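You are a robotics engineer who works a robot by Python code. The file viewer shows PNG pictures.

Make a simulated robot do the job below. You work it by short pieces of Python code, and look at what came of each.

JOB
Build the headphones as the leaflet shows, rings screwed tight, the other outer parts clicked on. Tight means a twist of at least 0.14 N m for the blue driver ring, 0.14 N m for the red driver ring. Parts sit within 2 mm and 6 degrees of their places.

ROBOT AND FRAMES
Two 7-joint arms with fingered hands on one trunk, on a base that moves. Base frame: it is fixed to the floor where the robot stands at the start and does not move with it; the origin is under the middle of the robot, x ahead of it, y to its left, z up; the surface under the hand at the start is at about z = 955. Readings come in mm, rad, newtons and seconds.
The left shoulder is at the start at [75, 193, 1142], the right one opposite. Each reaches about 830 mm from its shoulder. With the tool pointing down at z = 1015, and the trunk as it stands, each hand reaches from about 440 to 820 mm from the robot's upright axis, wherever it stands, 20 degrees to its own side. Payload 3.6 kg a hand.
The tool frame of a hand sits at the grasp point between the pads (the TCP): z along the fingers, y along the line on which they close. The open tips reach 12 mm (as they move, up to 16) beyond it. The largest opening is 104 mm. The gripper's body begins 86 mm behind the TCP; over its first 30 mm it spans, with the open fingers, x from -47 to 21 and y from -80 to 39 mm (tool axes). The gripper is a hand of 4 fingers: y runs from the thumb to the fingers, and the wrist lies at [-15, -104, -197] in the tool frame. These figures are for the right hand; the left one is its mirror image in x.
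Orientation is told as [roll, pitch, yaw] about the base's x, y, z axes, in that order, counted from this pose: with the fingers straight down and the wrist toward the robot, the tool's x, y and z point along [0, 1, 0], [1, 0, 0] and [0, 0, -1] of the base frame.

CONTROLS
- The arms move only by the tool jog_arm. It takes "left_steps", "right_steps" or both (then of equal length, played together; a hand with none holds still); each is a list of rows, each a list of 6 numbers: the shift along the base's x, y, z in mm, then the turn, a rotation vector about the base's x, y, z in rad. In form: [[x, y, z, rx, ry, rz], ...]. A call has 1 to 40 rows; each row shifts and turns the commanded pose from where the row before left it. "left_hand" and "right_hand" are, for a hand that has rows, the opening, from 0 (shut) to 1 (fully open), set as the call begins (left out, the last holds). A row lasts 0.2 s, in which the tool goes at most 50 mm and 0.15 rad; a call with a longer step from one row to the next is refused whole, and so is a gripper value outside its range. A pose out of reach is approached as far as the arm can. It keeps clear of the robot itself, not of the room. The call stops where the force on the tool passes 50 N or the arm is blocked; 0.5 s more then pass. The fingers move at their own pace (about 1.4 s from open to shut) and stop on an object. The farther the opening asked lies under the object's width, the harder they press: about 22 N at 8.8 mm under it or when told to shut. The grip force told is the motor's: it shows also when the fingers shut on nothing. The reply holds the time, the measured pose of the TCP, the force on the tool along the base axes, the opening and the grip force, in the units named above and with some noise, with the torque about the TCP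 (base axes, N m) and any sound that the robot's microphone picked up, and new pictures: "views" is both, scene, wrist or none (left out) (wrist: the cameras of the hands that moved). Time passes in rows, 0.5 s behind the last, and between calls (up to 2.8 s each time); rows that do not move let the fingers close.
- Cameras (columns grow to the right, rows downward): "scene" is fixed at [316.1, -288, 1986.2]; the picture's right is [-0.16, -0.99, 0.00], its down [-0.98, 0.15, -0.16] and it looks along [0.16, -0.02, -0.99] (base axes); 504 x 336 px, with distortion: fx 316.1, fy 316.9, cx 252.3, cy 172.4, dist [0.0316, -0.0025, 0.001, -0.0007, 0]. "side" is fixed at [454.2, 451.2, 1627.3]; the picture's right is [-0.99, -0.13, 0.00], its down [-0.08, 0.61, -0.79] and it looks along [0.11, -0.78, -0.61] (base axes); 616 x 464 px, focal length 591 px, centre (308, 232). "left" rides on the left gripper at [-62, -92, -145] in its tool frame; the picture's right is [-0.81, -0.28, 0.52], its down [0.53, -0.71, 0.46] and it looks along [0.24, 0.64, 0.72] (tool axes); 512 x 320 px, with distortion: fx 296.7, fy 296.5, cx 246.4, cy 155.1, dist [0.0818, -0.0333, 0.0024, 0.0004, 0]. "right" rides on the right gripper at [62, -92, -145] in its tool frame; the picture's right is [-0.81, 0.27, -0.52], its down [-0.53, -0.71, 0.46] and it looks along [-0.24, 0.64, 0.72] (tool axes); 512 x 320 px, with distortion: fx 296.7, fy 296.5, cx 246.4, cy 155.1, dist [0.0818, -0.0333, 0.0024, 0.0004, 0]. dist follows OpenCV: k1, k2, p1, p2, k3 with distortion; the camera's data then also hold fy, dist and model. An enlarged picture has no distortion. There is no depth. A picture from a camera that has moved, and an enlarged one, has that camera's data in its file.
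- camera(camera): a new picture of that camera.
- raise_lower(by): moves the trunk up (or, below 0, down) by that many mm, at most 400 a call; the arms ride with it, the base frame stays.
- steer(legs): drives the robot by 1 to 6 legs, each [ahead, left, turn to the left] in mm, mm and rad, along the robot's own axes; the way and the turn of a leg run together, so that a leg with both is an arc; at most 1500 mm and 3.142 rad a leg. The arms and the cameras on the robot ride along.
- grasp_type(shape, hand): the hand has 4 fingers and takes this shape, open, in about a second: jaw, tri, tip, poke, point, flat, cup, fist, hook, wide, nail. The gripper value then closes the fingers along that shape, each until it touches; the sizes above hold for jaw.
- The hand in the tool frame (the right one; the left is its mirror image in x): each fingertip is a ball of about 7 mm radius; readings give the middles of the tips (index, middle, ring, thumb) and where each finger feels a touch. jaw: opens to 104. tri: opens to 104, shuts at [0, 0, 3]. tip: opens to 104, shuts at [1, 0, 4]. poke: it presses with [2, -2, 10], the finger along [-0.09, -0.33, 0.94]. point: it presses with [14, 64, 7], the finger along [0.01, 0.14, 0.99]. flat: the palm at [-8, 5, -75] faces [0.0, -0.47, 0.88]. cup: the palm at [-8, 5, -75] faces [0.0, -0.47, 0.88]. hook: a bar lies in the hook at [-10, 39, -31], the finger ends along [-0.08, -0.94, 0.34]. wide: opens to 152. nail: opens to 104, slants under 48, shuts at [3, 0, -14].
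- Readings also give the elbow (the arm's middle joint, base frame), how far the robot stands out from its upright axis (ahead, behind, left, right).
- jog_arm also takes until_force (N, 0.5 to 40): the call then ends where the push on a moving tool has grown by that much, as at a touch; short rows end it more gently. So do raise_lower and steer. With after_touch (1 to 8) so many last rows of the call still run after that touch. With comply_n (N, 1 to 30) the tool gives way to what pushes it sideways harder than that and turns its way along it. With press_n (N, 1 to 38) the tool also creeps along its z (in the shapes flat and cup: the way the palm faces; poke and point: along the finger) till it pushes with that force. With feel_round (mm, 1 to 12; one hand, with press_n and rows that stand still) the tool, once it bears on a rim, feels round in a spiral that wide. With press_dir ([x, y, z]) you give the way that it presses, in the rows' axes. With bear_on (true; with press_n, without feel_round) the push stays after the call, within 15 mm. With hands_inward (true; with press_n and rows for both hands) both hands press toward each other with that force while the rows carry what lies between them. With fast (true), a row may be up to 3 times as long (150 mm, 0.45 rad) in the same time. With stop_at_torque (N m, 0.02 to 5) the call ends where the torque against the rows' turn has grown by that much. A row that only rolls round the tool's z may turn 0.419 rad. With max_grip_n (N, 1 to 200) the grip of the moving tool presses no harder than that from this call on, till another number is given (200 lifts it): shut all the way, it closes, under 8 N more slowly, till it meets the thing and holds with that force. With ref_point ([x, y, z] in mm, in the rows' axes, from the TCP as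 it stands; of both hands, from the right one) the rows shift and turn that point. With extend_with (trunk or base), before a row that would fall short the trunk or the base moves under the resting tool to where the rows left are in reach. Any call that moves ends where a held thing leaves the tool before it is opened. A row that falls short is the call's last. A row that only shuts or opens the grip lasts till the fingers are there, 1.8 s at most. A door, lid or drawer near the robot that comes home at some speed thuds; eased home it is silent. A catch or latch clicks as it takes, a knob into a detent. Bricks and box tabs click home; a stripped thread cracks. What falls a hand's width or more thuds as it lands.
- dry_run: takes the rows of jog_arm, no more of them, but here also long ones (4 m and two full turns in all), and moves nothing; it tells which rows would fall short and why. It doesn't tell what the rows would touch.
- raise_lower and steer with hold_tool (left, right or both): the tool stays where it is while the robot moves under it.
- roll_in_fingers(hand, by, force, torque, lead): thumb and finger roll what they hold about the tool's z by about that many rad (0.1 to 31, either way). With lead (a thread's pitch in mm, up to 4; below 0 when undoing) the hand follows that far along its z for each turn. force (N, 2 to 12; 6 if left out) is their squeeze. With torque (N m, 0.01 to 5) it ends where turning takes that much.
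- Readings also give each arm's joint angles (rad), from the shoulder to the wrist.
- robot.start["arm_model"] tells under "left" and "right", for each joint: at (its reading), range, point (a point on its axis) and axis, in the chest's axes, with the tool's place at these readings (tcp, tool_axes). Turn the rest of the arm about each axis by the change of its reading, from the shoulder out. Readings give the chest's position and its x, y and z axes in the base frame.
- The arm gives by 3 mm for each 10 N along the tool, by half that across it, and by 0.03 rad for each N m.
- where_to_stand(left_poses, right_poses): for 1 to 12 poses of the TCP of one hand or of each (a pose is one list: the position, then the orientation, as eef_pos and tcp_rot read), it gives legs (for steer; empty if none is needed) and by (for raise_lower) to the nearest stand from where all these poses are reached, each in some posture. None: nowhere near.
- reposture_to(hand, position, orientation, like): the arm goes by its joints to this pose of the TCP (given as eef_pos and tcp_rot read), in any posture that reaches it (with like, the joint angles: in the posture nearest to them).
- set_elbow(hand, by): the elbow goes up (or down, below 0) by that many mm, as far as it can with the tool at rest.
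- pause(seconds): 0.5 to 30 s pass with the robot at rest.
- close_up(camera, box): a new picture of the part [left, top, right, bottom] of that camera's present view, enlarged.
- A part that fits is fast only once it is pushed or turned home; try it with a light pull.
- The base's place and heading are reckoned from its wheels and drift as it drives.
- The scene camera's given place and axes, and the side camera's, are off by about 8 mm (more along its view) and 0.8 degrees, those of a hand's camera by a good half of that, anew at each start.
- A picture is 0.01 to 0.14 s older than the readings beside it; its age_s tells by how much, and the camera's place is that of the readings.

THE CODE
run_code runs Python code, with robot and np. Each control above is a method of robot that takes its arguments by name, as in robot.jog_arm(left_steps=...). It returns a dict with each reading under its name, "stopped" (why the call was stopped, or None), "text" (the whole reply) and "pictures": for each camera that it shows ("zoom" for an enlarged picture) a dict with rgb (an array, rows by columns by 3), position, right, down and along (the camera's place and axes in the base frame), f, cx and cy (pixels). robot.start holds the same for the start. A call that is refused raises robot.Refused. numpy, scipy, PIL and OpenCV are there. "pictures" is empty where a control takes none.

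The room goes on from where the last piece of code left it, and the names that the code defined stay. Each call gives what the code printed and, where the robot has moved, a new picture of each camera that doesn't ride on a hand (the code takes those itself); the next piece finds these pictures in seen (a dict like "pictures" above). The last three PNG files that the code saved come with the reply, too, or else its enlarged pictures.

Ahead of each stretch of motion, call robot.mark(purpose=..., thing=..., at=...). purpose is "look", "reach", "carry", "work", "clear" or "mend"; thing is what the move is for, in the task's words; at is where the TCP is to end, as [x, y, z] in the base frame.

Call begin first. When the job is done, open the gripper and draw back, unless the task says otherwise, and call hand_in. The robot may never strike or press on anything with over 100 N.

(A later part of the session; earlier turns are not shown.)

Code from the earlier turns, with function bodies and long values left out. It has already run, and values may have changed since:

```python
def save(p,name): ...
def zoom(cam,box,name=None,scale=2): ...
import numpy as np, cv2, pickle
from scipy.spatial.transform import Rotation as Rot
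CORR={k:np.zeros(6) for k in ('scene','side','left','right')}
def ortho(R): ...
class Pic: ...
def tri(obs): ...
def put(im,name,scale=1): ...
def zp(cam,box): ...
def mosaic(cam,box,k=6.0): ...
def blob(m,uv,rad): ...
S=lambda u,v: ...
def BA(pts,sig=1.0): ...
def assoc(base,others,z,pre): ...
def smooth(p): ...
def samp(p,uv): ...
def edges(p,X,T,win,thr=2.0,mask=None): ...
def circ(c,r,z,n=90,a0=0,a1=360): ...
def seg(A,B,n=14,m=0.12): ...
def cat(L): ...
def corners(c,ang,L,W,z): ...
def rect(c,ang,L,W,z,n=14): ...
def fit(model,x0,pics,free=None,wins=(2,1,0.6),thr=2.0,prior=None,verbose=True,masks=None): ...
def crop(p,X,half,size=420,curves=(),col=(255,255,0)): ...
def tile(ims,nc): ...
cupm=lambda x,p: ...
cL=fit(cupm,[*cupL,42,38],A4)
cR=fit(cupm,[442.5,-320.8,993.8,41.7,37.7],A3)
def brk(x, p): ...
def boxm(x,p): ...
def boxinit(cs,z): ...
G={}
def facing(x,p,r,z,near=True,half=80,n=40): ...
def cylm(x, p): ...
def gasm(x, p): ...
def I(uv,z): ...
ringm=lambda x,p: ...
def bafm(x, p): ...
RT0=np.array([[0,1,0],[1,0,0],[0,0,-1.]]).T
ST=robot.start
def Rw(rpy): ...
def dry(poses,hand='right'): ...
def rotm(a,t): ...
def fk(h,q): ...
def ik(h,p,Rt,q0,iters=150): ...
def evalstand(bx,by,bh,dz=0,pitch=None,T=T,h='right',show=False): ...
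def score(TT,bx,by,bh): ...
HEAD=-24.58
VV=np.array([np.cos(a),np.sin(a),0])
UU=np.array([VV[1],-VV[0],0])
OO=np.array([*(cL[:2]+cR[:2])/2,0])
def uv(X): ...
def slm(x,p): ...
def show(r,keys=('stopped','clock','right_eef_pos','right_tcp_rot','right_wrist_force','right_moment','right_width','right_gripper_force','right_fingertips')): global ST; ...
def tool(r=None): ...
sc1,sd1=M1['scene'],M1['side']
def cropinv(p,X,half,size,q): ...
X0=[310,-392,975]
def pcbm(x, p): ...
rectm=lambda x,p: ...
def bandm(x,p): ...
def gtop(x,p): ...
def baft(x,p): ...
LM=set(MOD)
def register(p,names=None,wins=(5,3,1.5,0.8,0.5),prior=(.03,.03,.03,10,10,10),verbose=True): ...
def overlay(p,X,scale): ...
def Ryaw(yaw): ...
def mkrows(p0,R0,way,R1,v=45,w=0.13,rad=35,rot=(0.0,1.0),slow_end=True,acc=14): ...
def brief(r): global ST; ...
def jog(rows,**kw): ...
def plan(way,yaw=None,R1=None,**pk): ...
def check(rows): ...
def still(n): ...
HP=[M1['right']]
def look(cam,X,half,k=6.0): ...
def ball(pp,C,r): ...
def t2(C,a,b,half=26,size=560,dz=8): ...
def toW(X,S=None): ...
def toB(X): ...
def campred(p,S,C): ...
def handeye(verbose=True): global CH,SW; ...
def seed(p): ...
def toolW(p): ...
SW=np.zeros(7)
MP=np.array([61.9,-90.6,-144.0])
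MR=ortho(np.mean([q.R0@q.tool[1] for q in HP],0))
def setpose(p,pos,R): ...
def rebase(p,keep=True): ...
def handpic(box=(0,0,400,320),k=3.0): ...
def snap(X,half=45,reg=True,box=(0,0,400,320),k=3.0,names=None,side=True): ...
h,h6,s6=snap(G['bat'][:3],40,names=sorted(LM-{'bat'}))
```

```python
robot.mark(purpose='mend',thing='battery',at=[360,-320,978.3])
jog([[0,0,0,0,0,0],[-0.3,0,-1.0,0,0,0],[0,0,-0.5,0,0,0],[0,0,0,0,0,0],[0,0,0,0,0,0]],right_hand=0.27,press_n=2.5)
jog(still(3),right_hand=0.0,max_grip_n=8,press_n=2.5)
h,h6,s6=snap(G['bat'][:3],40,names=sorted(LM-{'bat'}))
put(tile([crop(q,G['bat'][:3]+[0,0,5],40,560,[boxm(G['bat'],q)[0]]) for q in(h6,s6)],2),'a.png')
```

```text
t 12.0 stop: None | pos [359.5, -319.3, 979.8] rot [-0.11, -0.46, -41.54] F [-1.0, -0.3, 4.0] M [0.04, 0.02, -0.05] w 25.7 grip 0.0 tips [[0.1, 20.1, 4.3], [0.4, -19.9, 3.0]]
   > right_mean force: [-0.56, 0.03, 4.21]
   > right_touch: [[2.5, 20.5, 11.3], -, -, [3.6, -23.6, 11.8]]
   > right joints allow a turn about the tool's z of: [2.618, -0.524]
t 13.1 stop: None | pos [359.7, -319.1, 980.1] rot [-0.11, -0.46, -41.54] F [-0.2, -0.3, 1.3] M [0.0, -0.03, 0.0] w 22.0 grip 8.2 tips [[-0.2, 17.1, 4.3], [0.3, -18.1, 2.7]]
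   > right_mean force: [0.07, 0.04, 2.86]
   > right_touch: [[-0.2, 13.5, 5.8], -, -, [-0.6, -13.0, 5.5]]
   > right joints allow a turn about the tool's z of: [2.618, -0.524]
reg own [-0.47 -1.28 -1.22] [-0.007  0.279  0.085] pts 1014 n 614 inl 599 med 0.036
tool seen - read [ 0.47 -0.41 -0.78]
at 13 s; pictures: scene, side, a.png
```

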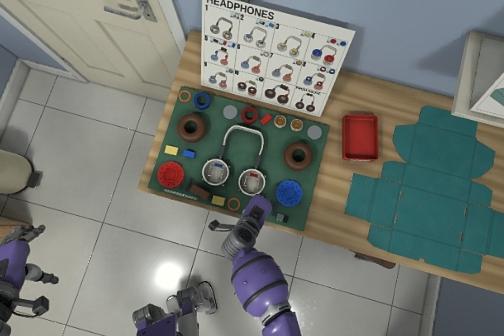

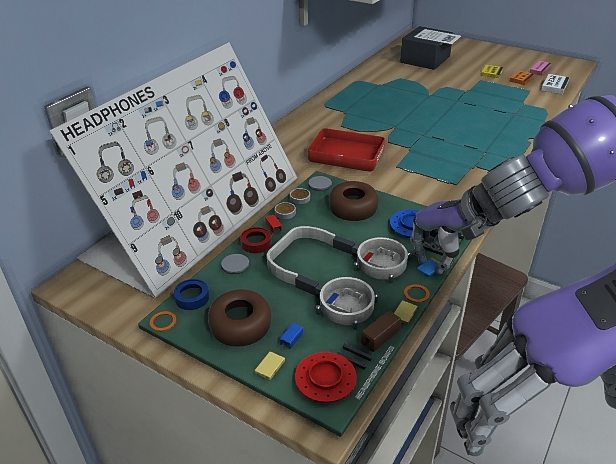

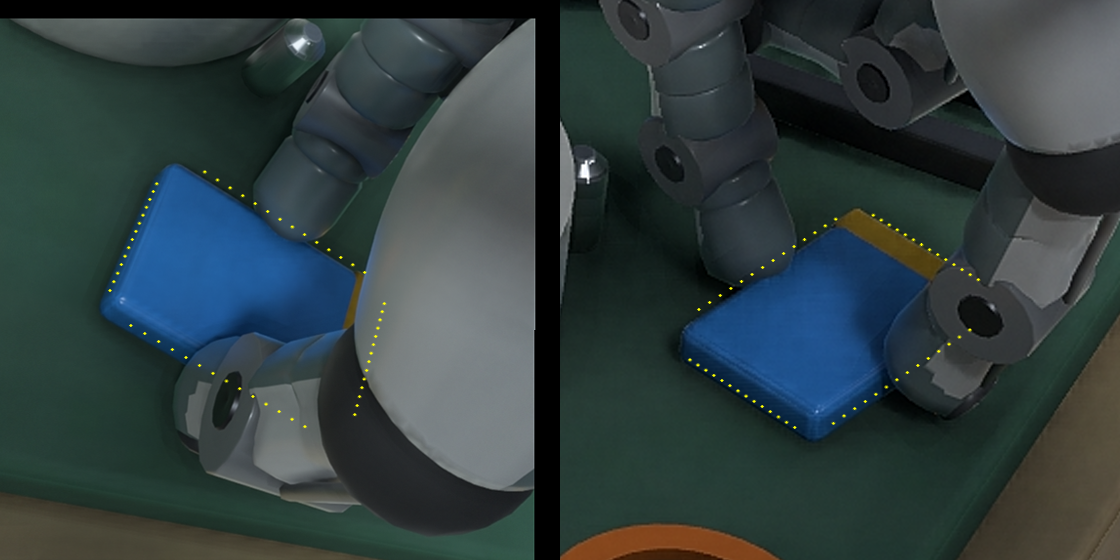

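```python
LM.discard('bat')
def heldbox(x0,dims,pics,wins=(1.5,0.8,0.5),model=boxm,tilt=False):
    """fit a held box (centre of the top x,y,z, angle) of known L,W,H"""
    m=lambda x,p:model([x[0],x[1],x[2],x[3],dims[0],dims[1],x[2]-dims[2]],p)
    return fit(m,x0,pics,wins=wins),m
DIM={k:(G[k][4],G[k][5],G[k][2]-G[k][6]) for k in('bat','foam1','foam2','pad','bcov','rcov')}
xb,m=heldbox(G['bat'][:4],DIM['bat'],[h6,s6])
def grab(x,h):
    """remember a part's place (and angle) in the tool frame"""
    global REL
    tp,tR=toolW(h); yaw=np.degrees(np.arctan2(tR[1,1],tR[0,1]))
    REL=((np.array(x[:3])-tp)@tR,(x[3]-yaw) if len(x)>3 else 0); print('in tool',REL[0].round(2),round(REL[1],2))
def aim(Xw,ang=None,yaw=None):
    """TCP place and yaw (robot frame) that bring the held part to Xw, ang (model frame)"""
    y=(ang-REL[1]-np.degrees(SW[5])) if yaw is None else yaw
    return toB(Xw)-Ryaw(y).as_matrix()@RT0@REL[0],y
def partnow(h=None):
    tp,tR=toolW(h) if h is not None else (toW(tool()[0]),Rot.from_rotvec(SW[3:6]).as_matrix()@tool()[1])
    return np.r_[tp+tR@REL[0],np.degrees(np.arctan2(tR[1,1],tR[0,1]))+REL[1]]
grab(xb,h)
Tg,yaw=aim([cL[0],cL[1],984.6+4+5.9],HEAD-90); p=tool()[0]; print(Tg,yaw)
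rows=plan([[p[0],p[1],1022],[Tg[0],Tg[1],1022],Tg],yaw,v=35,rad=22,rot=(0.15,0.85),acc=8)
if check(rows):
    robot.mark(purpose='carry',thing='battery',at=Tg.tolist()); jog(rows)
    h,h6,s6=snap([cL[0],cL[1],990],42)
    x0=partnow(h); xb,m=heldbox(x0,DIM['bat'],[h6,s6]); print('expected',x0.round(2))
    put(tile([crop(q,[cL[0],cL[1],990],42,560,[m(xb,q)[0],brk(G['bL'],q)[0]]) for q in(h6,s6)],2),'a.png')
```

```text
fit [361.37, -318.79, 975.37, -130.9] n 68 inl 65 med 0.03
in tool [-1.4   0.03  6.66] -89.51
[ 491.80916399 -212.69134622  998.83258886] -25.23769626264777
11 rows: every row is in reach
t 16.2 stop: stopped in row 11 (right hand): the held thing left the tool; the commanded pose is now the measured one | pos [491.7, -214.3, 995.5] rot [0.06, -0.11, -25.1] F [0.6, 0.0, 0.7] M [0.0, 0.0, 0.0] w 4.8 grip 0.0 tips [[1.3, 10.1, 4.1], [-0.4, -9.8, 2.8]]
   > right joints allow a turn about the tool's z of: [2.618, -2.793]
   > stopped in row 11 (right hand): the held thing left the tool; the commanded pose is now the measured one
reg own [ 0.71 -1.82 -2.47] [-0.015  0.373  0.03 ] pts 1186 n 507 inl 485 med 0.055
tool seen - read [1.23 0.8  1.23]
fit [493.33, -211.02, 994.27, -115.46] n 40 inl 37 med 0.09
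expected [ 493.   -213.49  992.36 -114.44]
at 16 s; pictures: scene, side, a.png
```

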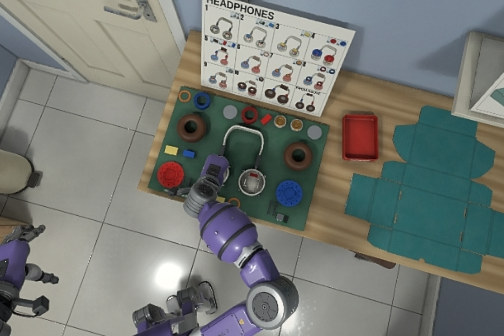

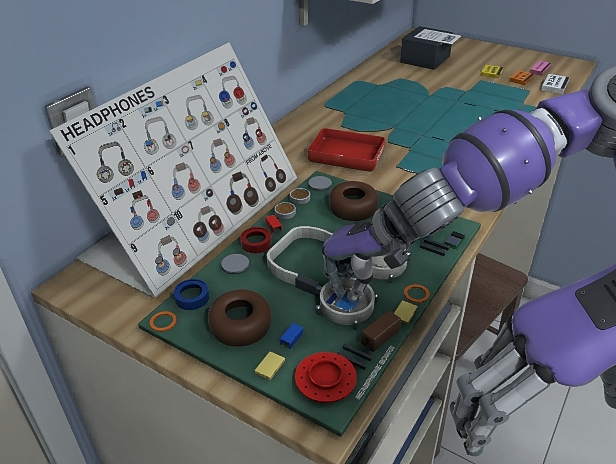

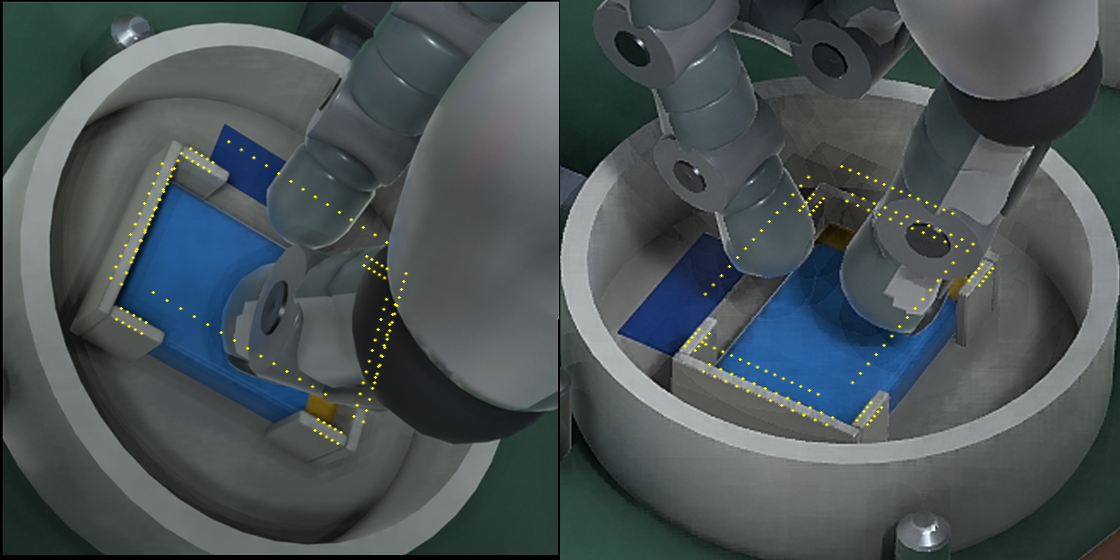

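```python
def topm(dims): return lambda x,p:rect(x,x[3],dims[0],dims[1],x[2],20)
xb,m=heldbox([cL[0],cL[1],979.7,HEAD-90],DIM['bat'],[h6,s6],wins=(1,.6,.4)); print(uv(xb),uv(cL))
s7=look('side',[cL[0],cL[1],980],28)
put(tile([crop(q,[cL[0],cL[1],980],28,640,[m(xb,q)[0]]) for q in(h6,s7)],2),'a.png')
fit(cupm,G['cL'],[s6],free=[0,1]); fit(brk,G['bL'],[s6],free=[0,1,3],wins=(.8,.5)); print(G['cL'],G['bL'])
print(ST['text'])
```

```text
fit [491.46, -212.14, 980.11, -113.94] n 49 inl 49 med 0.06
[-5.9870e+01 -5.7000e-01  9.8011e+02] [-5.9550e+01  4.0000e-02  9.9358e+02]
fit [492.15, -212.77, 993.58, 41.7, 37.65] n 143 inl 141 med 0.05
fit [492.07, -212.7, 984.57, -24.51, 41.61, 27.64, 1.78, 7.0] n 63 inl 62 med 0.03
[ 491.87387866 -212.68356246  993.57662861   41.70473104   37.65020238] [ 491.80796786 -212.59915313  984.56662271  -24.57307752   41.61022197
   27.64370188    1.78488773    7.        ]
clock: 16.2
left_eef_pos: [323.2, 158.0, 1251.6]
left_tcp_rot: [0.0, 0.001, 0.238]
left_wrist_force: [0.3, 0.4, -0.2]
left_moment: [-0.01, 0.0, 0.01]
left_width: 103.6
left_gripper_force: 0.1
left_shape: jaw
left_fingertips: [[-6.5, 58.3, 2.3], [11.5, 58.7, 3.6], [28.2, 60.5, -0.7], [0.1, -59.4, 2.7]]
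left_joint angles: [2.642, 0.166, -1.121, 1.644, 1.499, -2.009, 1.442]
left_elbow: [179.9, 402.3, 1317.9]
right_eef_pos: [491.7, -214.3, 995.5]
right_tcp_rot: [0.001, -0.002, -0.438]
right_wrist_force: [0.6, 0.0, 0.7]
right_moment: [0.0, 0.0, 0.0]
right_width: 4.8
right_gripper_force: 0.0
right_shape: tip
right_fingertips: [[1.3, 10.1, 4.1], [-8.8, -3.5, -48.0], [-24.9, -7.5, -56.0], [-0.4, -9.8, 2.8]]
right_joint angles: [0.311, 2.002, 0.072, 1.927, 1.269, -1.03, 1.319]
right_elbow: [148.0, -319.8, 1266.4]
right joints allow a turn about the tool's z of: [2.618, -2.793]
trunk travel left (down, up): [-376.0, 161.0]
robot x, y, heading: [-94.8, 111.1, 0.239]
stands out: [536.0, 266.0, 283.0, 549.0]
chest position: [-39.5, 123.5, 1151.6]
chest axes: [[0.8409, 0.2054, -0.5006], [-0.2373, 0.9714, 0.0], [0.4863, 0.1188, 0.8657]]
stopped in row 11 (right hand): the held thing left the tool; the commanded pose is now the measured one
at 16 s; pictures: a.png
```

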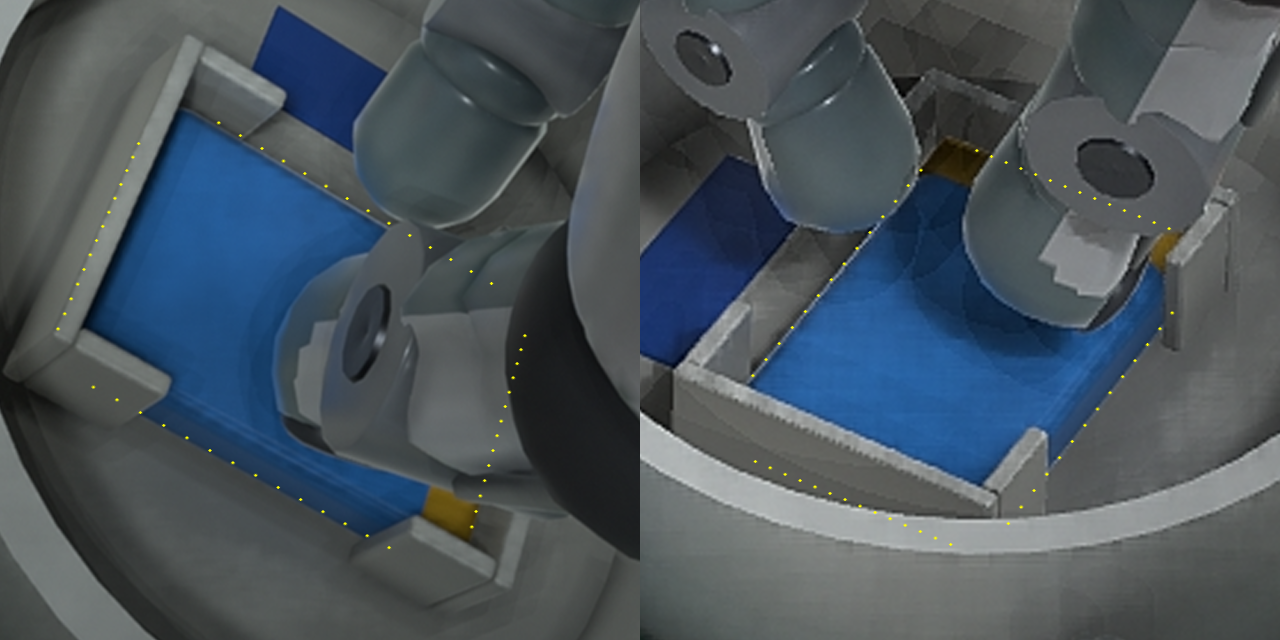

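```python
G['bat']=np.r_[xb,G['bat'][4],G['bat'][5],xb[2]-DIM['bat'][2]]
pp=robot.camera(camera='right')['pictures']['right']; q=Pic('right',pp); tp,tR=tool()
print('given cam in tool',((q.pos0-tp)@tR).round(2),'given - nominal (base)',(q.pos0-(tp+tR@MP)).round(2),pp['age_s'])
print('seen-read',(toolW(h)[0]-toW(tp)).round(2))
r=robot.dry_run(right_steps=[[0,0,0,0,0,0]]); print(r['text']); print(r.keys())
print([(tp+tR@np.array(t)).round(1) for t in ST['right_fingertips']])
qj=ST['right_joint angles']; t_,R_,_,_=fk('right',qj); print(np.array(ST['chest position'])+np.array(ST['chest axes']).T@t_)
HP.append(h); handeye()
```

```text
given cam in tool [  62.13  -89.47 -145.22] given - nominal (base) [ 1.12 -0.27  1.22] 0.048
seen-read [1.23 0.8  1.23]
every row is in reach
right fingertips at the last pose, as now bent (base frame): [[502.0, -217.0, 993.0], [485.0, -221.0, 1045.0], [475.0, -234.0, 1052.0], [483.0, -210.0, 994.0]]
dict_keys(['stopped', 'text', 'every row is in reach', 'right fingertips at the last pose, as now bent (base frame)', 'pictures'])
[array([ 501.4, -217.4,  991.4]), array([ 484.7, -220.8, 1043.5]), array([ 474.2, -233.7, 1051.5]), array([ 482.7, -210.5,  992.7])]
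[ 491.25588807 -214.51275096  996.64865427]
S [1.19 1.94 2.51] [0.001 0.053 0.171] -0.0075 C [ 1.2   3.12 -6.78] [ 0.018 -0.22   0.208]
[[ 0.1   0.45  0.61 -0.11  0.02 -0.07]
 [ 0.15 -0.1  -0.21  0.07  0.04  0.05]
 [ 0.14 -0.07  0.2   0.05 -0.02 -0.01]
 [ 0.54 -0.1  -0.49  0.02 -0.05 -0.  ]
 [-0.26  0.42  0.86  0.02 -0.06  0.01]
 [-0.81 -0.58 -0.98 -0.06 -0.03  0.  ]]
ties [ 1.1  0.4  0.5 -0.5 -0.5 -0.4]
at 16 s; pictures: scene, side
```

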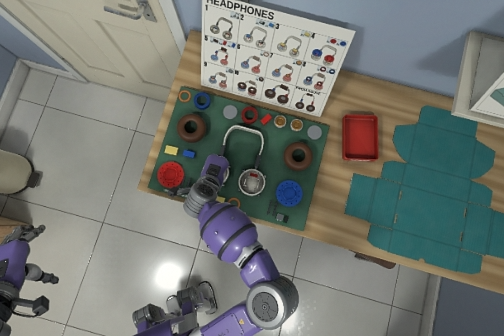

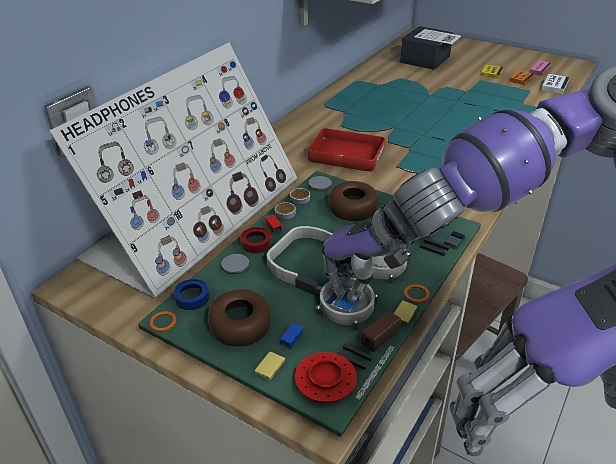

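```python
B=toB(G['pcb']); yaw=G['pcb'][3]+90-np.degrees(SW[5]); p=tool()[0]
rows=plan([[p[0],p[1],1035],[B[0],B[1],1035]],yaw,v=45,rad=30,rot=(0.15,1),acc=12)
if check(rows):
    robot.mark(purpose='reach',thing='circuit board',at=[B[0],B[1],980]); jog(rows)
    brief(robot.grasp_type(shape='nail',hand='right'))
    jog(plan([[B[0],B[1],1000]],yaw,v=8,acc=4),right_hand=0.34)
    print(ST['right_fingertips'])
    h,h6,s6=snap([B[0],B[1],990],45)
    put(tile([crop(q,[B[0],B[1],992],45,600,[pcbm(G['pcb'],q)[0]]) for q in(h6,s6)],2),'a.png')
```

```text
10 rows: every row is in reach
t 18.7 stop: None | pos [315.2, -398.2, 1035.7] rot [0.06, -0.06, -27.79] F [0.0, -0.5, -0.5] M [0.0, 0.01, -0.03] w 0.0 grip 7.8 tips [[0.4, 4.8, 4.0], [-0.3, -5.3, 2.9]]
   > right joints allow a turn about the tool's z of: [3.142, -2.094]
t 19.6 stop: None | pos [315.2, -398.2, 1035.7] rot [-0.06, 0.06, -27.79] F [-0.2, -0.4, 0.2] M [-0.03, 0.01, 0.01] w 94.6 grip 0.0 tips [[-1.4, 53.6, 4.5], [-0.3, -54.1, 2.7]]
t 21.3 stop: None | pos [314.0, -400.8, 999.9] rot [0.06, 0.06, -27.79] F [-0.5, 0.2, 0.4] M [0.03, 0.03, 0.0] w 36.7 grip 2.1 tips [[2.3, 24.5, -13.9], [1.6, -26.8, -15.4]]
   > right joints allow a turn about the tool's z of: [3.142, -2.094]
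[[2.3, 24.5, -13.9], [-8.7, -2.9, -46.9], [-25.3, -6.5, -55.6], [1.6, -26.8, -15.4]]
reg own [-0.25 -3.14 -1.73] [-0.116  0.345  0.094] pts 721 n 365 inl 348 med 0.04
tool seen - read [0.95 0.16 0.62]
at 21 s; pictures: scene, side, a.png
```

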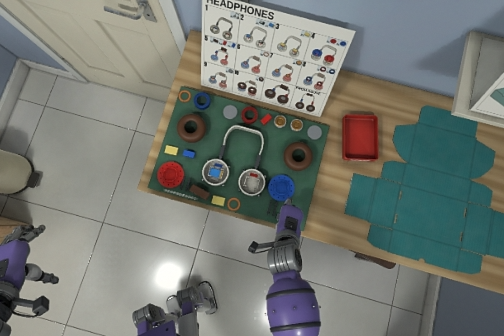

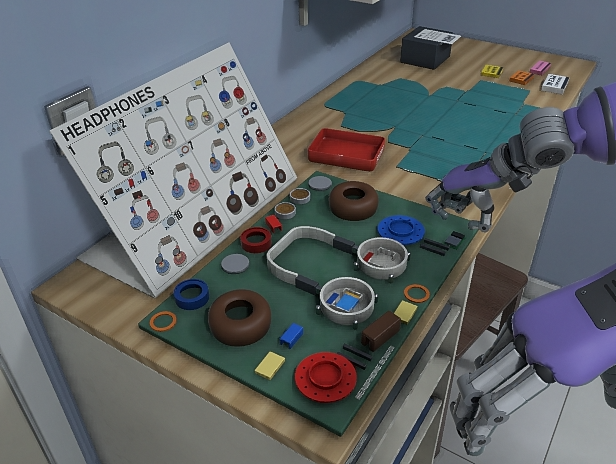

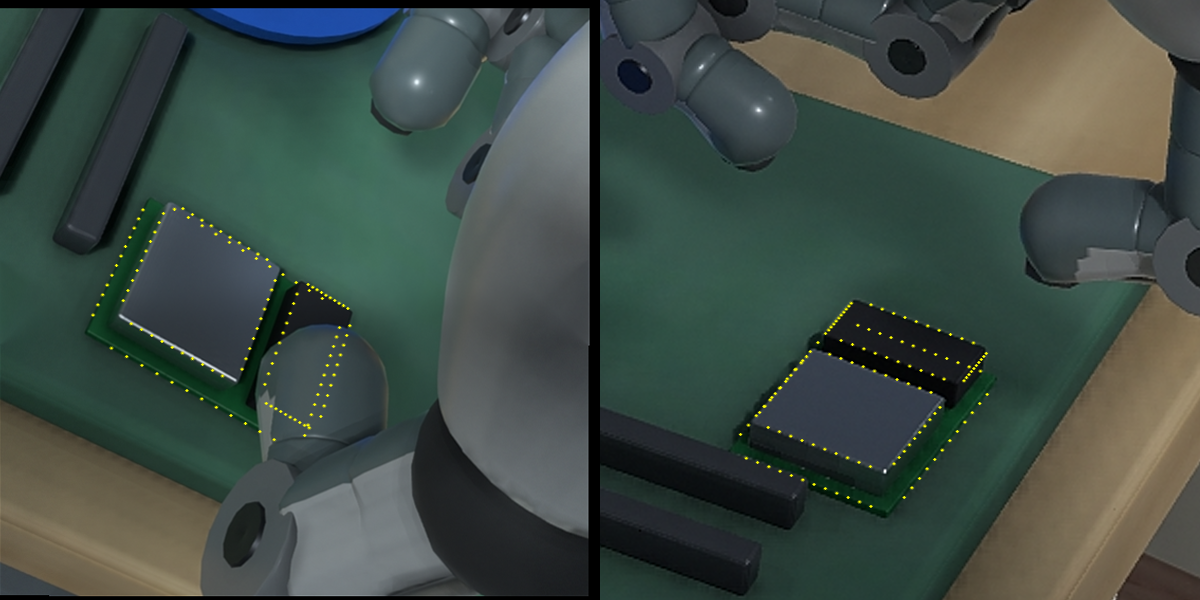

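```python
def handpic(box=(0,0,400,320),k=3.0):
    p=mosaic('right',box,k); p.tool=tool(); p.given=(p.pos0.copy(),p.R0.copy()); return rebase(p,False)
robot.mark(purpose='reach',thing='circuit board',at=[B[0],B[1],979.5])
brief(robot.grasp_type(shape='tip',hand='right'))
a=np.radians(G['pcb'][3]); Gp=G['pcb'][:3]-1.5*np.array([np.cos(a),np.sin(a),0]); B=toB(Gp)+0.7*np.array([np.cos(np.radians(yaw)),np.sin(np.radians(yaw)),0])
rows=np.r_[still(3),plan([[B[0],B[1],990]],yaw,v=4,acc=2)]
jog(rows,right_hand=0.31)
h,h6,s6=snap([B[0],B[1],980],40)
print('given-nominal',(h.given[0]-h.pos0).round(2),'target',B.round(1),'seen',toB(toolW(h)[0]).round(1))
put(tile([crop(q,[B[0],B[1],982],40,560,[pcbm(G['pcb'],q)[0]]) for q in(h6,s6)],2),'a.png')
```

```text
t 22.2 stop: None | pos [314.2, -400.7, 999.7] rot [-0.06, 0.06, -27.79] F [0.4, 0.8, 0.1] M [0.03, -0.01, 0.01] w 91.4 grip 0.1 tips [[0.4, 57.7, 2.7], [1.5, -58.7, 1.9]]
t 25.4 stop: None | pos [316.2, -398.7, 990.1] rot [0.06, 0.06, -27.79] F [0.5, -0.1, -0.1] M [-0.01, 0.02, 0.03] w 31.0 grip 0.0 tips [[0.2, 23.0, 4.3], [0.2, -25.4, 3.0]]
   > right joints allow a turn about the tool's z of: [3.142, -2.269]
reg own [-0.12 -3.13 -1.51] [-0.067  0.362  0.063] pts 700 n 325 inl 316 med 0.032
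tool seen - read [ 0.92 -0.01  0.36]
given-nominal [1.43 0.69 1.85] target [ 316.1 -398.7  968.1] seen [ 317.1 -398.7  990.5]
at 25 s; pictures: scene, side, a.png
```

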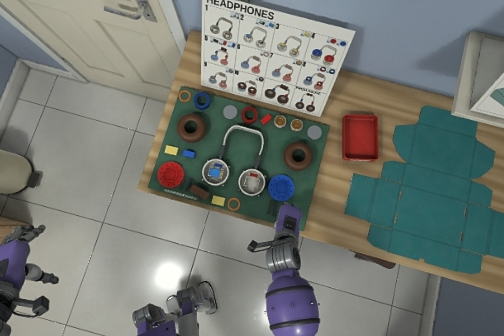

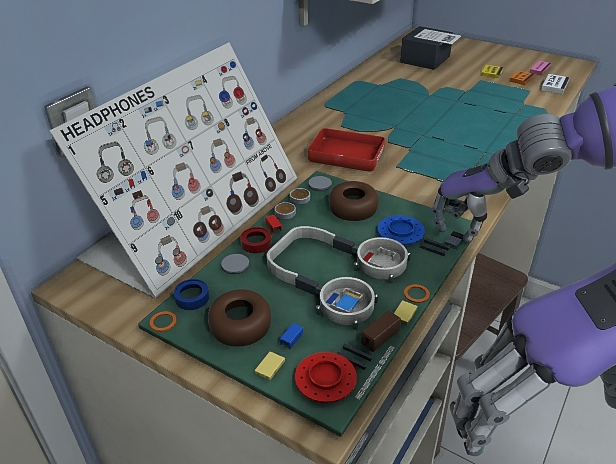

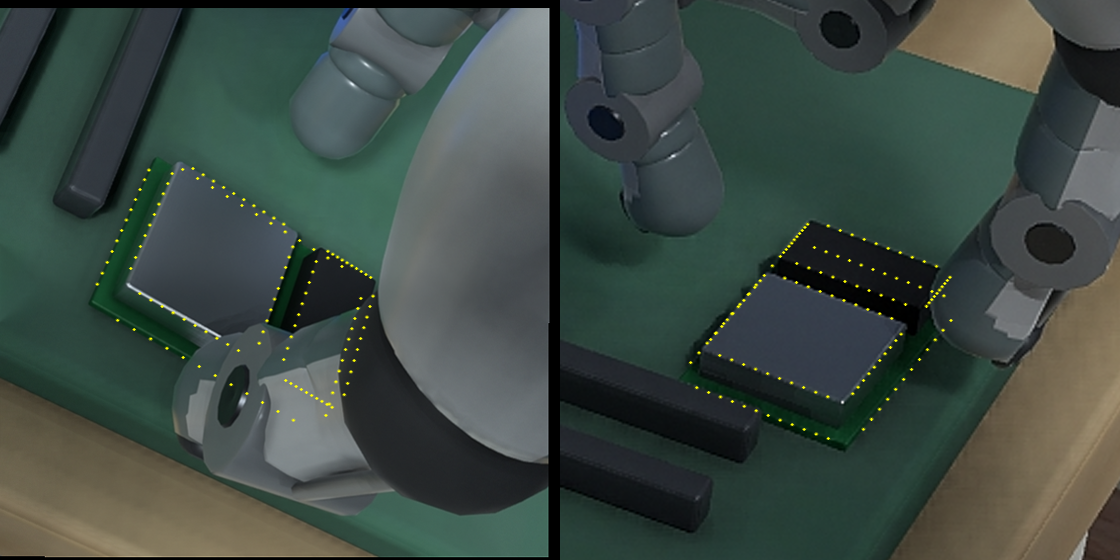

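```python
E=sc1.onz(np.array([cropinv(sc1,X0,32,450,q) for q in((0,264),(450,386))]),970.0); print(uv(E),uv(G['pcb']))
def line(v,z): return seg(OO+80*UU+v*VV+[0,0,z],OO+230*UU+v*VV+[0,0,z],40,0)[0]
v0=uv(E)[:,1].mean()
put(tile([crop(q,OO+175*UU+v0*VV+[0,0,970],30,560,[line(v0,970.6),line(v0,958)]) for q in(h6,sd1)],2),'a.png')
```

```text
[[ 150.06 -104.52  970.  ]
 [ 216.32 -103.96  970.  ]] [180.88 -81.77 970.88]
at 25 s; pictures: a.png
```

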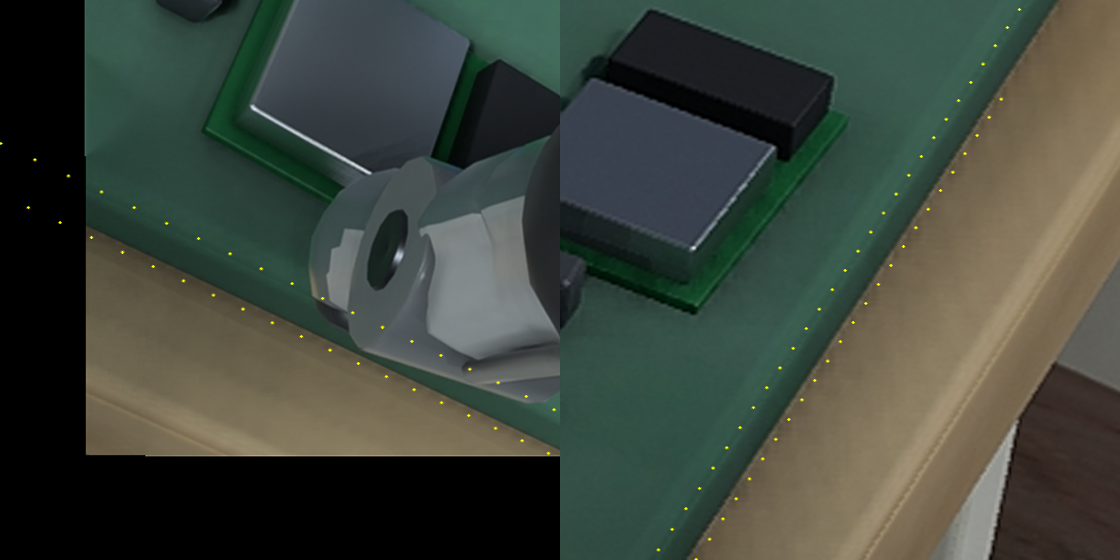

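```python
def fwd(): y=ST['right_tcp_rot'][2]; return np.array([np.cos(y),np.sin(y),0])
d=-0.7*fwd()
jog([[d[0],d[1],-2,0,0,0],[0,0,-3,0,0,0],[0,0,-1,0,0,0],[0,0,0,0,0,0],[0,0,0,0,0,0],[0,0,0,0,0,0]],right_hand=0.27,press_n=2.5)
jog(still(3),right_hand=0.0,max_grip_n=4,press_n=2.5)
LM.discard('pcb')
h,h6,s6=snap(G['pcb'][:3],35)
PC=G['pcb'][4:].copy(); pcb4=lambda x,p:pcbm(np.r_[x[:4],PC],p)
xb=fit(pcb4,G['pcb'][:4],[h6,s6],wins=(1.5,.8,.5)); grab(xb,h)
put(tile([crop(q,G['pcb'][:3]+[0,0,5],35,560,[pcb4(xb,q)[0]]) for q in(h6,s6)],2),'a.png')
```

```text
t 26.9 stop: None | pos [316.6, -398.0, 979.2] rot [-0.06, 0.06, -27.79] F [0.7, 0.2, 0.4] M [-0.03, 0.03, -0.02] w 30.8 grip 0.1 tips [[0.0, 20.7, 4.1], [-0.2, -21.7, 3.3]]
   > right_mean force: [0.18, 0.22, 0.36]
   > right joints allow a turn about the tool's z of: [3.142, -2.269]
t 28.5 stop: None | pos [316.8, -397.9, 979.1] rot [-0.06, -0.06, -27.79] F [0.0, -0.6, 3.4] M [0.02, 0.04, 0.0] w 22.7 grip 4.9 tips [[0.3, 17.9, 4.1], [-0.4, -18.4, 3.1]]
   > right_mean force: [-0.04, 0.05, 3.02]
   > right_touch: [[2.2, 13.5, 5.7], -, -, [-0.7, -13.7, 5.3]]
   > right joints allow a turn about the tool's z of: [3.142, -2.269]
reg own [ 1.05 -1.6  -1.3 ] [-0.106  0.44  -0.027] pts 509 n 228 inl 221 med 0.034
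tool seen - read [-0.32 -1.04 -0.07]
fit [318.41, -397.53, 970.83, -117.02] n 140 inl 129 med 0.09
in tool [-1.29 -0.22 10.89] -89.44
at 29 s; pictures: scene, side, a.png
```

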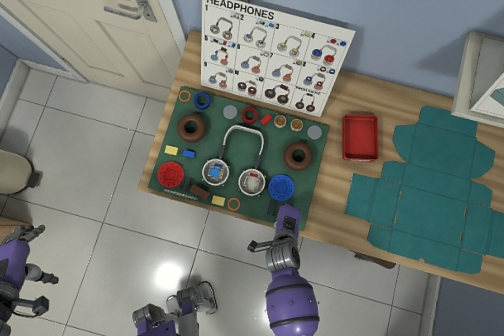

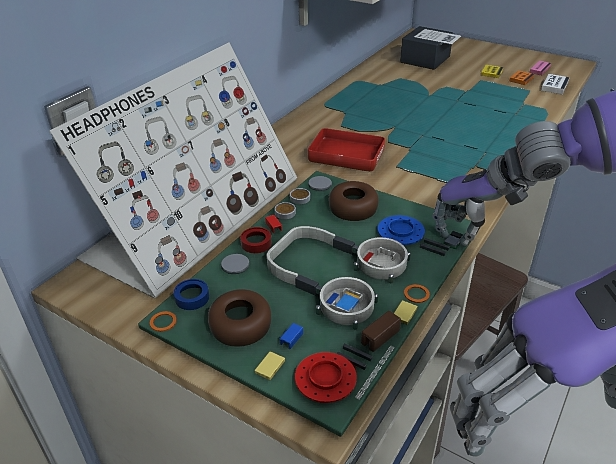

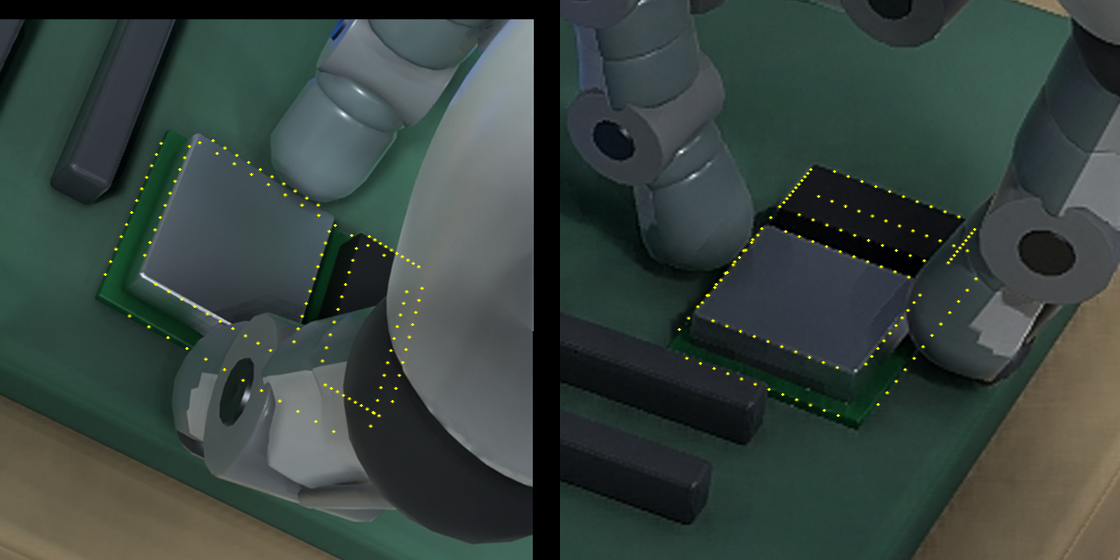

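```python
Tg,yaw=aim([cR[0],cR[1],984.8+9],HEAD-90); print(Tg,yaw)
robot.mark(purpose='carry',thing='circuit board',at=Tg.tolist())
jog([[0,0,3,0,0,0],[0,0,6,0,0,0],[0,0,4,0,0,0]])
h,h6,s6=snap(partnow()[:3],35)
xb=fit(pcb4,partnow(h),[h6,s6],wins=(1.5,.8,.5)); grab(xb,h)
put(tile([crop(q,xb[:3]+[0,0,5],35,480,[pcb4(xb,q)[0]]) for q in(h6,s6)],2),'a.png')
```

```text
[ 441.4377401  -322.13118943 1002.2025749 ] -25.311505067013698
t 29.8 stop: stopped in row 3 (right hand): the held thing left the tool; the commanded pose is now the measured one | pos [316.1, -398.5, 990.3] rot [-0.06, 0.06, -27.79] F [0.1, 0.8, -0.3] M [-0.01, 0.01, -0.03] w 9.4 grip 0.1 tips [[1.6, 12.0, 3.4], [0.0, -12.9, 3.1]]
   > right joints allow a turn about the tool's z of: [3.142, -2.269]
   > stopped in row 3 (right hand): the held thing left the tool; the commanded pose is now the measured one
reg own [-0.38 -2.06 -1.21] [-0.131  0.428 -0.029] pts 573 n 275 inl 272 med 0.033
tool seen - read [ 0.38  0.15 -0.55]
fit [318.08, -397.33, 981.82, -115.64] n 47 inl 43 med 0.06
in tool [-1.8  -0.33 10.54] -88.06
at 30 s; pictures: scene, side, a.png
```

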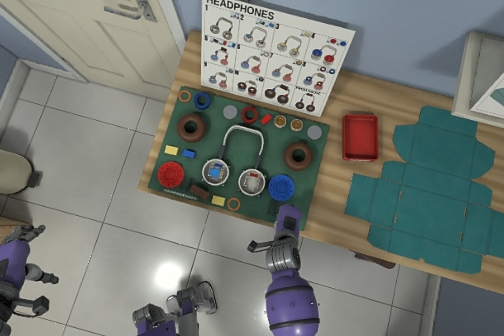

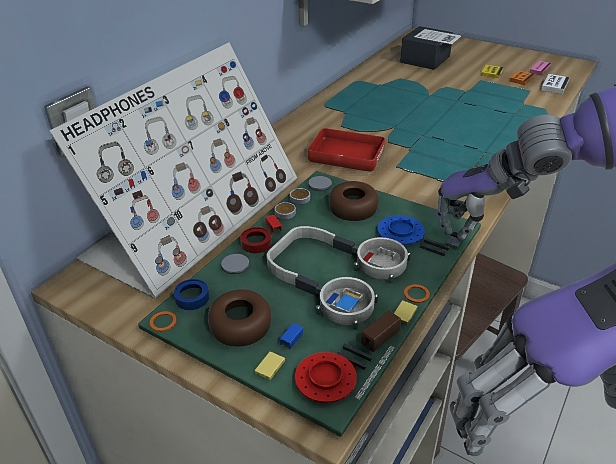

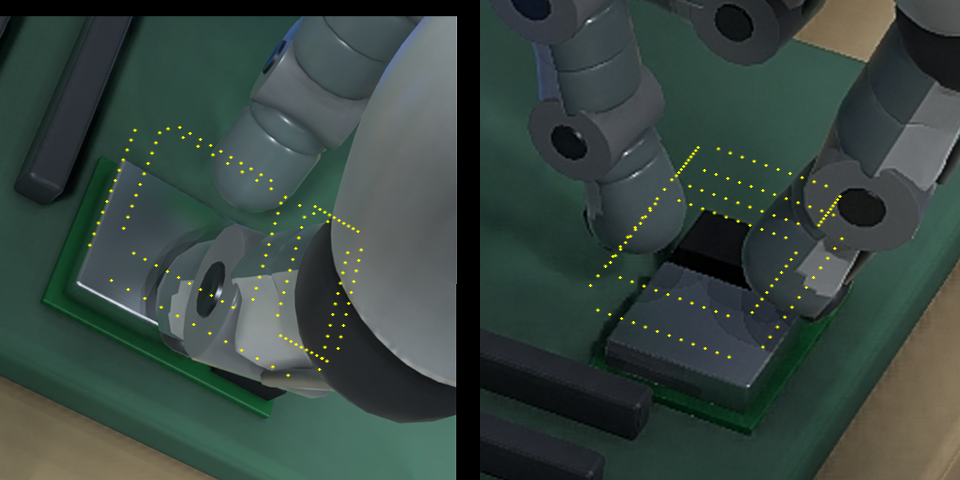

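```python
xb=fit(pcb4,[318.4,-397.5,970.83,-117],[h6,s6],wins=(2.5,1.5,.8,.5)); G['pcb'][:4]=xb
robot.mark(purpose='mend',thing='circuit board',at=[316,-398,963])
jog([[0,0,5,0,0,0],[0,0,6,0,0,0]])
brief(robot.grasp_type(shape='nail',hand='right'))
yaw=xb[3]+90-np.degrees(SW[5]); Rn=Ryaw(yaw).as_matrix()@RT0
B=toB(xb)-Rn@np.array([2.0,-1.1,0])+1.0*fwd()
jog(np.r_[still(3),plan([[B[0],B[1],974]],yaw,v=8,acc=4)],right_hand=0.32)
h,h6,s6=snap([B[0],B[1],985],55)
print('target',B.round(1),'seen',toB(toolW(h)[0]).round(1))
CX=np.array([B[0],B[1],990])
put(tile([crop(q,CX,55,700,[pcb4(xb,q)[0]]) for q in(h6,s6)],2),'a.png')
```

```text
fit [316.57, -395.93, 970.89, -113.62] n 119 inl 98 med 0.15
t 30.8 stop: None | pos [315.1, -398.9, 1001.0] rot [-0.06, -0.06, -27.79] F [-0.2, -0.2, 0.2] M [-0.04, -0.03, 0.0] w 0.0 grip 3.8 tips [[2.0, 2.8, 4.4], [0.6, -8.4, 4.2]]
   > right joints allow a turn about the tool's z of: [3.142, -2.094]
t 31.8 stop: None | pos [315.1, -398.8, 1000.6] rot [-0.06, 0.06, -27.79] F [0.3, 0.0, -0.4] M [-0.02, 0.02, -0.04] w 96.1 grip 0.1 tips [[-0.4, 54.6, 3.9], [0.4, -56.0, 3.0]]
t 35.4 stop: None | pos [316.2, -401.5, 974.2] rot [0.11, 0.11, -23.72] F [-0.6, -0.8, -0.2] M [0.0, 0.03, -0.03] w 34.1 grip 0.0 tips [[2.2, 23.7, -14.1], [1.3, -24.9, -14.9]]
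   > right joints allow a turn about the tool's z of: [3.142, -2.269]
reg own [-0.93 -2.27 -1.45] [-0.041  0.321  0.105] pts 483 n 210 inl 199 med 0.038
tool seen - read [-0.01  0.57 -0.55]
target [ 314.9 -401.1  968.1] seen [ 316.2 -400.9  973.6]
at 35 s; pictures: scene, side, a.png
```

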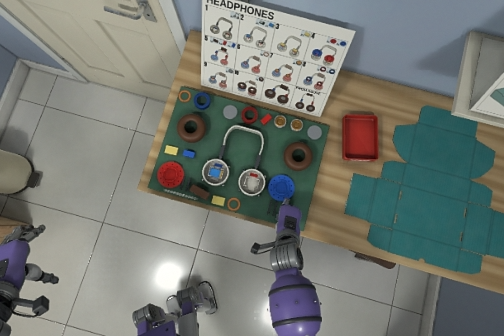

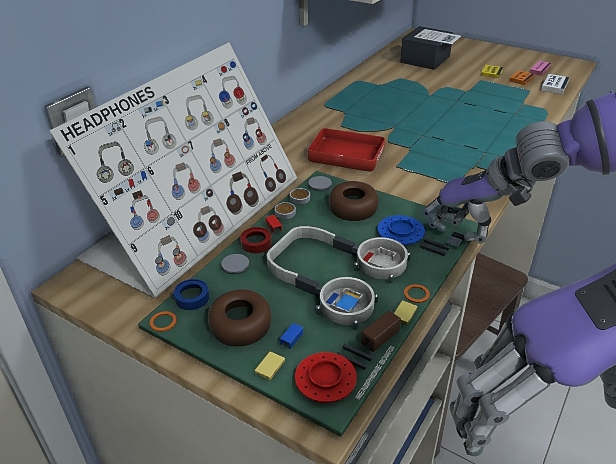

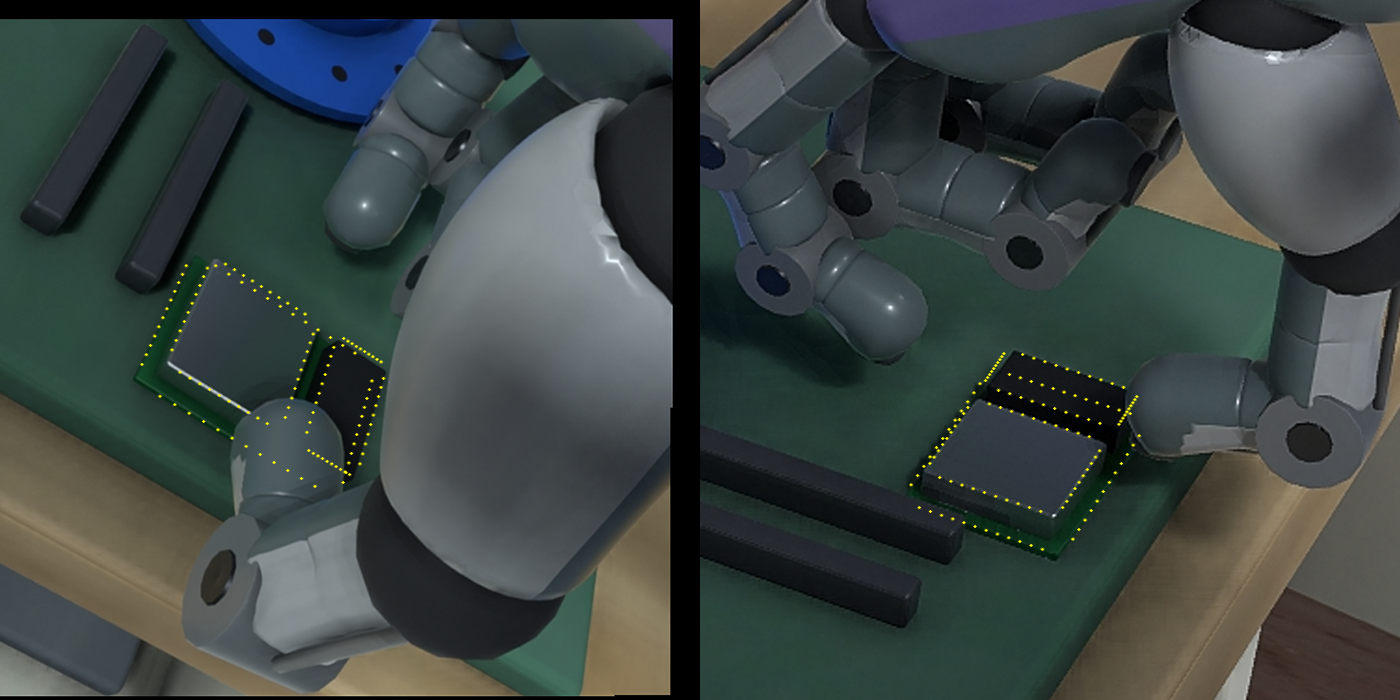

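```python
xb=fit(pcb4,xb,[h6,s6,look('side',xb[:3],28)],wins=(1.5,.8,.5))
tp,tR=toolW(h)
def t3(a,b): return (tri([(h6,cropinv(h6,CX,55,700,a)),(s6,cropinv(s6,CX,55,700,(b[0]-700,b[1])))])-tp)@tR
print('thumb joint',t3((218,575),(1309,442)).round(1),'index nail',t3((347,252),(885,364)).round(1),'middle DIP',t3((418,275),(1025,254)).round(1))
# side view only, on the plane x=2 of the tool
def onx(q,x):
    o,d=s6.ray(cropinv(s6,CX,55,700,(q[0]-700,q[1]))); o=(o-tp)@tR; d=d@tR; return (o+d*(x-o[0])/d[0]).round(1)
for n,q,x in(('thumb nail',(1135,448),3.5),('thumb pad end',(1125,402),2),('thumb joint',(1309,442),9.5),('thumb joint low',(1312,487),9.5),('index joint',(772,281),10.5),('index pad end',(927,318),2),('index nail',(885,364),2.5)): print(n,onx(q,x))
print('pcb in tool',((xb[:3]-tp)@tR).round(2))
put(tile([crop(q,xb[:3]+[0,0,4],28,560,[pcb4(xb,q)[0]]) for q in(h6,s6)],2),'a.png')
```

```text
fit [316.18, -395.84, 970.8, -115.56] n 245 inl 233 med 0.06
thumb joint [  8.1 -47.  -21.1] index nail [-3.3 23.  -1.8] middle DIP [ -3.    3.5 -30.7]
thumb nail [  3.5 -20.3  -6.1]
thumb pad end [  2.  -17.1 -13. ]
thumb joint [  9.5 -47.4 -22.2]
thumb joint low [  9.5 -49.2 -14.1]
index joint [ 10.5  38.8 -20.9]
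index pad end [  2.   15.8 -16.8]
index nail [ 2.5 21.2 -5.9]
pcb in tool [ 1.3  -3.53  5.59]
at 35 s; pictures: a.png
```

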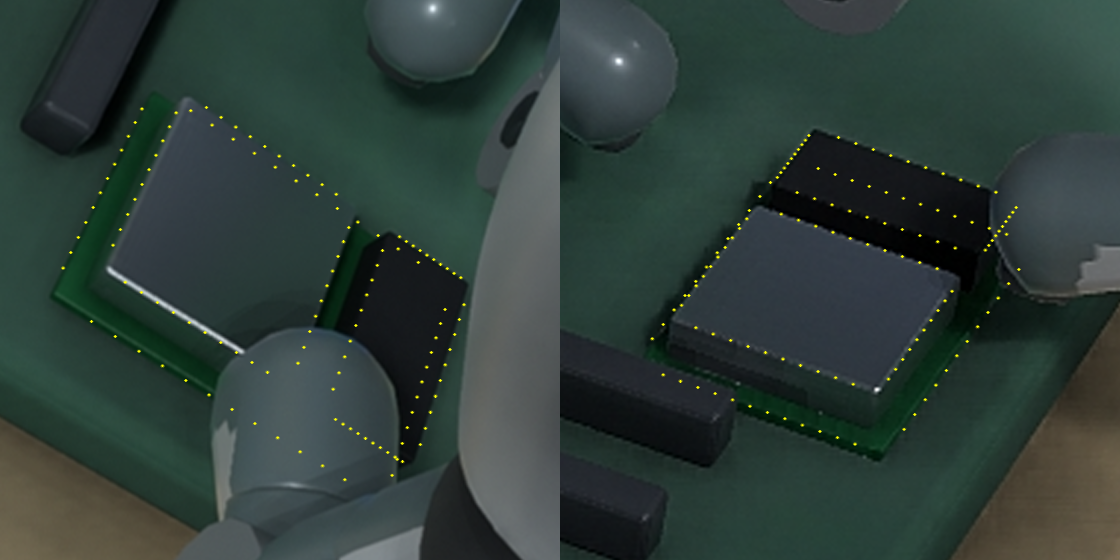

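```python
G['pcb'][:4]=xb
d=-2.0*fwd(); dy=np.radians(xb[3]+90-np.degrees(SW[5]))-ST['right_tcp_rot'][2]
robot.mark(purpose='reach',thing='circuit board',at=[314.4,-400.2,962])
jog([[d[0]*.7,d[1]*.7,-1,0,0,dy*.7],[d[0]*.3,d[1]*.3,-2,0,0,dy*.3],[0,0,-1,0,0,0]]+[[0]*6]*4,press_n=3)
jog(still(3),right_hand=0.0,max_grip_n=6,press_n=3)
h,h6,s6=snap(G['pcb'][:3],35)
xb=fit(pcb4,G['pcb'][:4],[h6,s6],wins=(2.5,1.5,.8,.5)); grab(xb,h)
put(tile([crop(q,G['pcb'][:3]+[0,0,5],35,560,[pcb4(xb,q)[0]]) for q in(h6,s6)],2),'a.png')
```

```text
t 37.1 stop: None | pos [315.9, -399.4, 961.1] rot [0.11, 0.0, -25.55] F [-0.3, 1.1, -0.9] M [0.01, 0.0, -0.01] w 34.1 grip 0.0 tips [[2.2, 23.7, -14.1], [1.3, -24.9, -14.9]]
   > right_mean force: [-0.13, 0.17, 0.04]
   > right joints allow a turn about the tool's z of: [3.142, 0.0]
t 39.0 stop: None | pos [315.5, -399.5, 960.8] rot [0.11, -0.11, -25.55] F [-1.4, 0.4, 4.5] M [-0.02, -0.01, -0.01] w 21.3 grip 6.3 tips [[3.2, 17.6, -13.9], [2.7, -18.5, -15.3]]
   > right_mean force: [-1.01, -0.35, 3.92]
   > right_touch: [[1.2, 13.3, -10.0], -, -, [1.1, -13.5, -11.4]]
   > right joints allow a turn about the tool's z of: [3.142, 0.0]
reg own [ 0.76 -1.4  -1.26] [-0.029  0.583  0.071] pts 403 n 149 inl 145 med 0.042
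tool seen - read [-0.69 -0.45 -0.76]
fit [317.03, -396.47, 970.62, -115.21] n 141 inl 132 med 0.06
in tool [ 0.76 -0.89 -7.75] -89.96
at 39 s; pictures: scene, side, a.png
```

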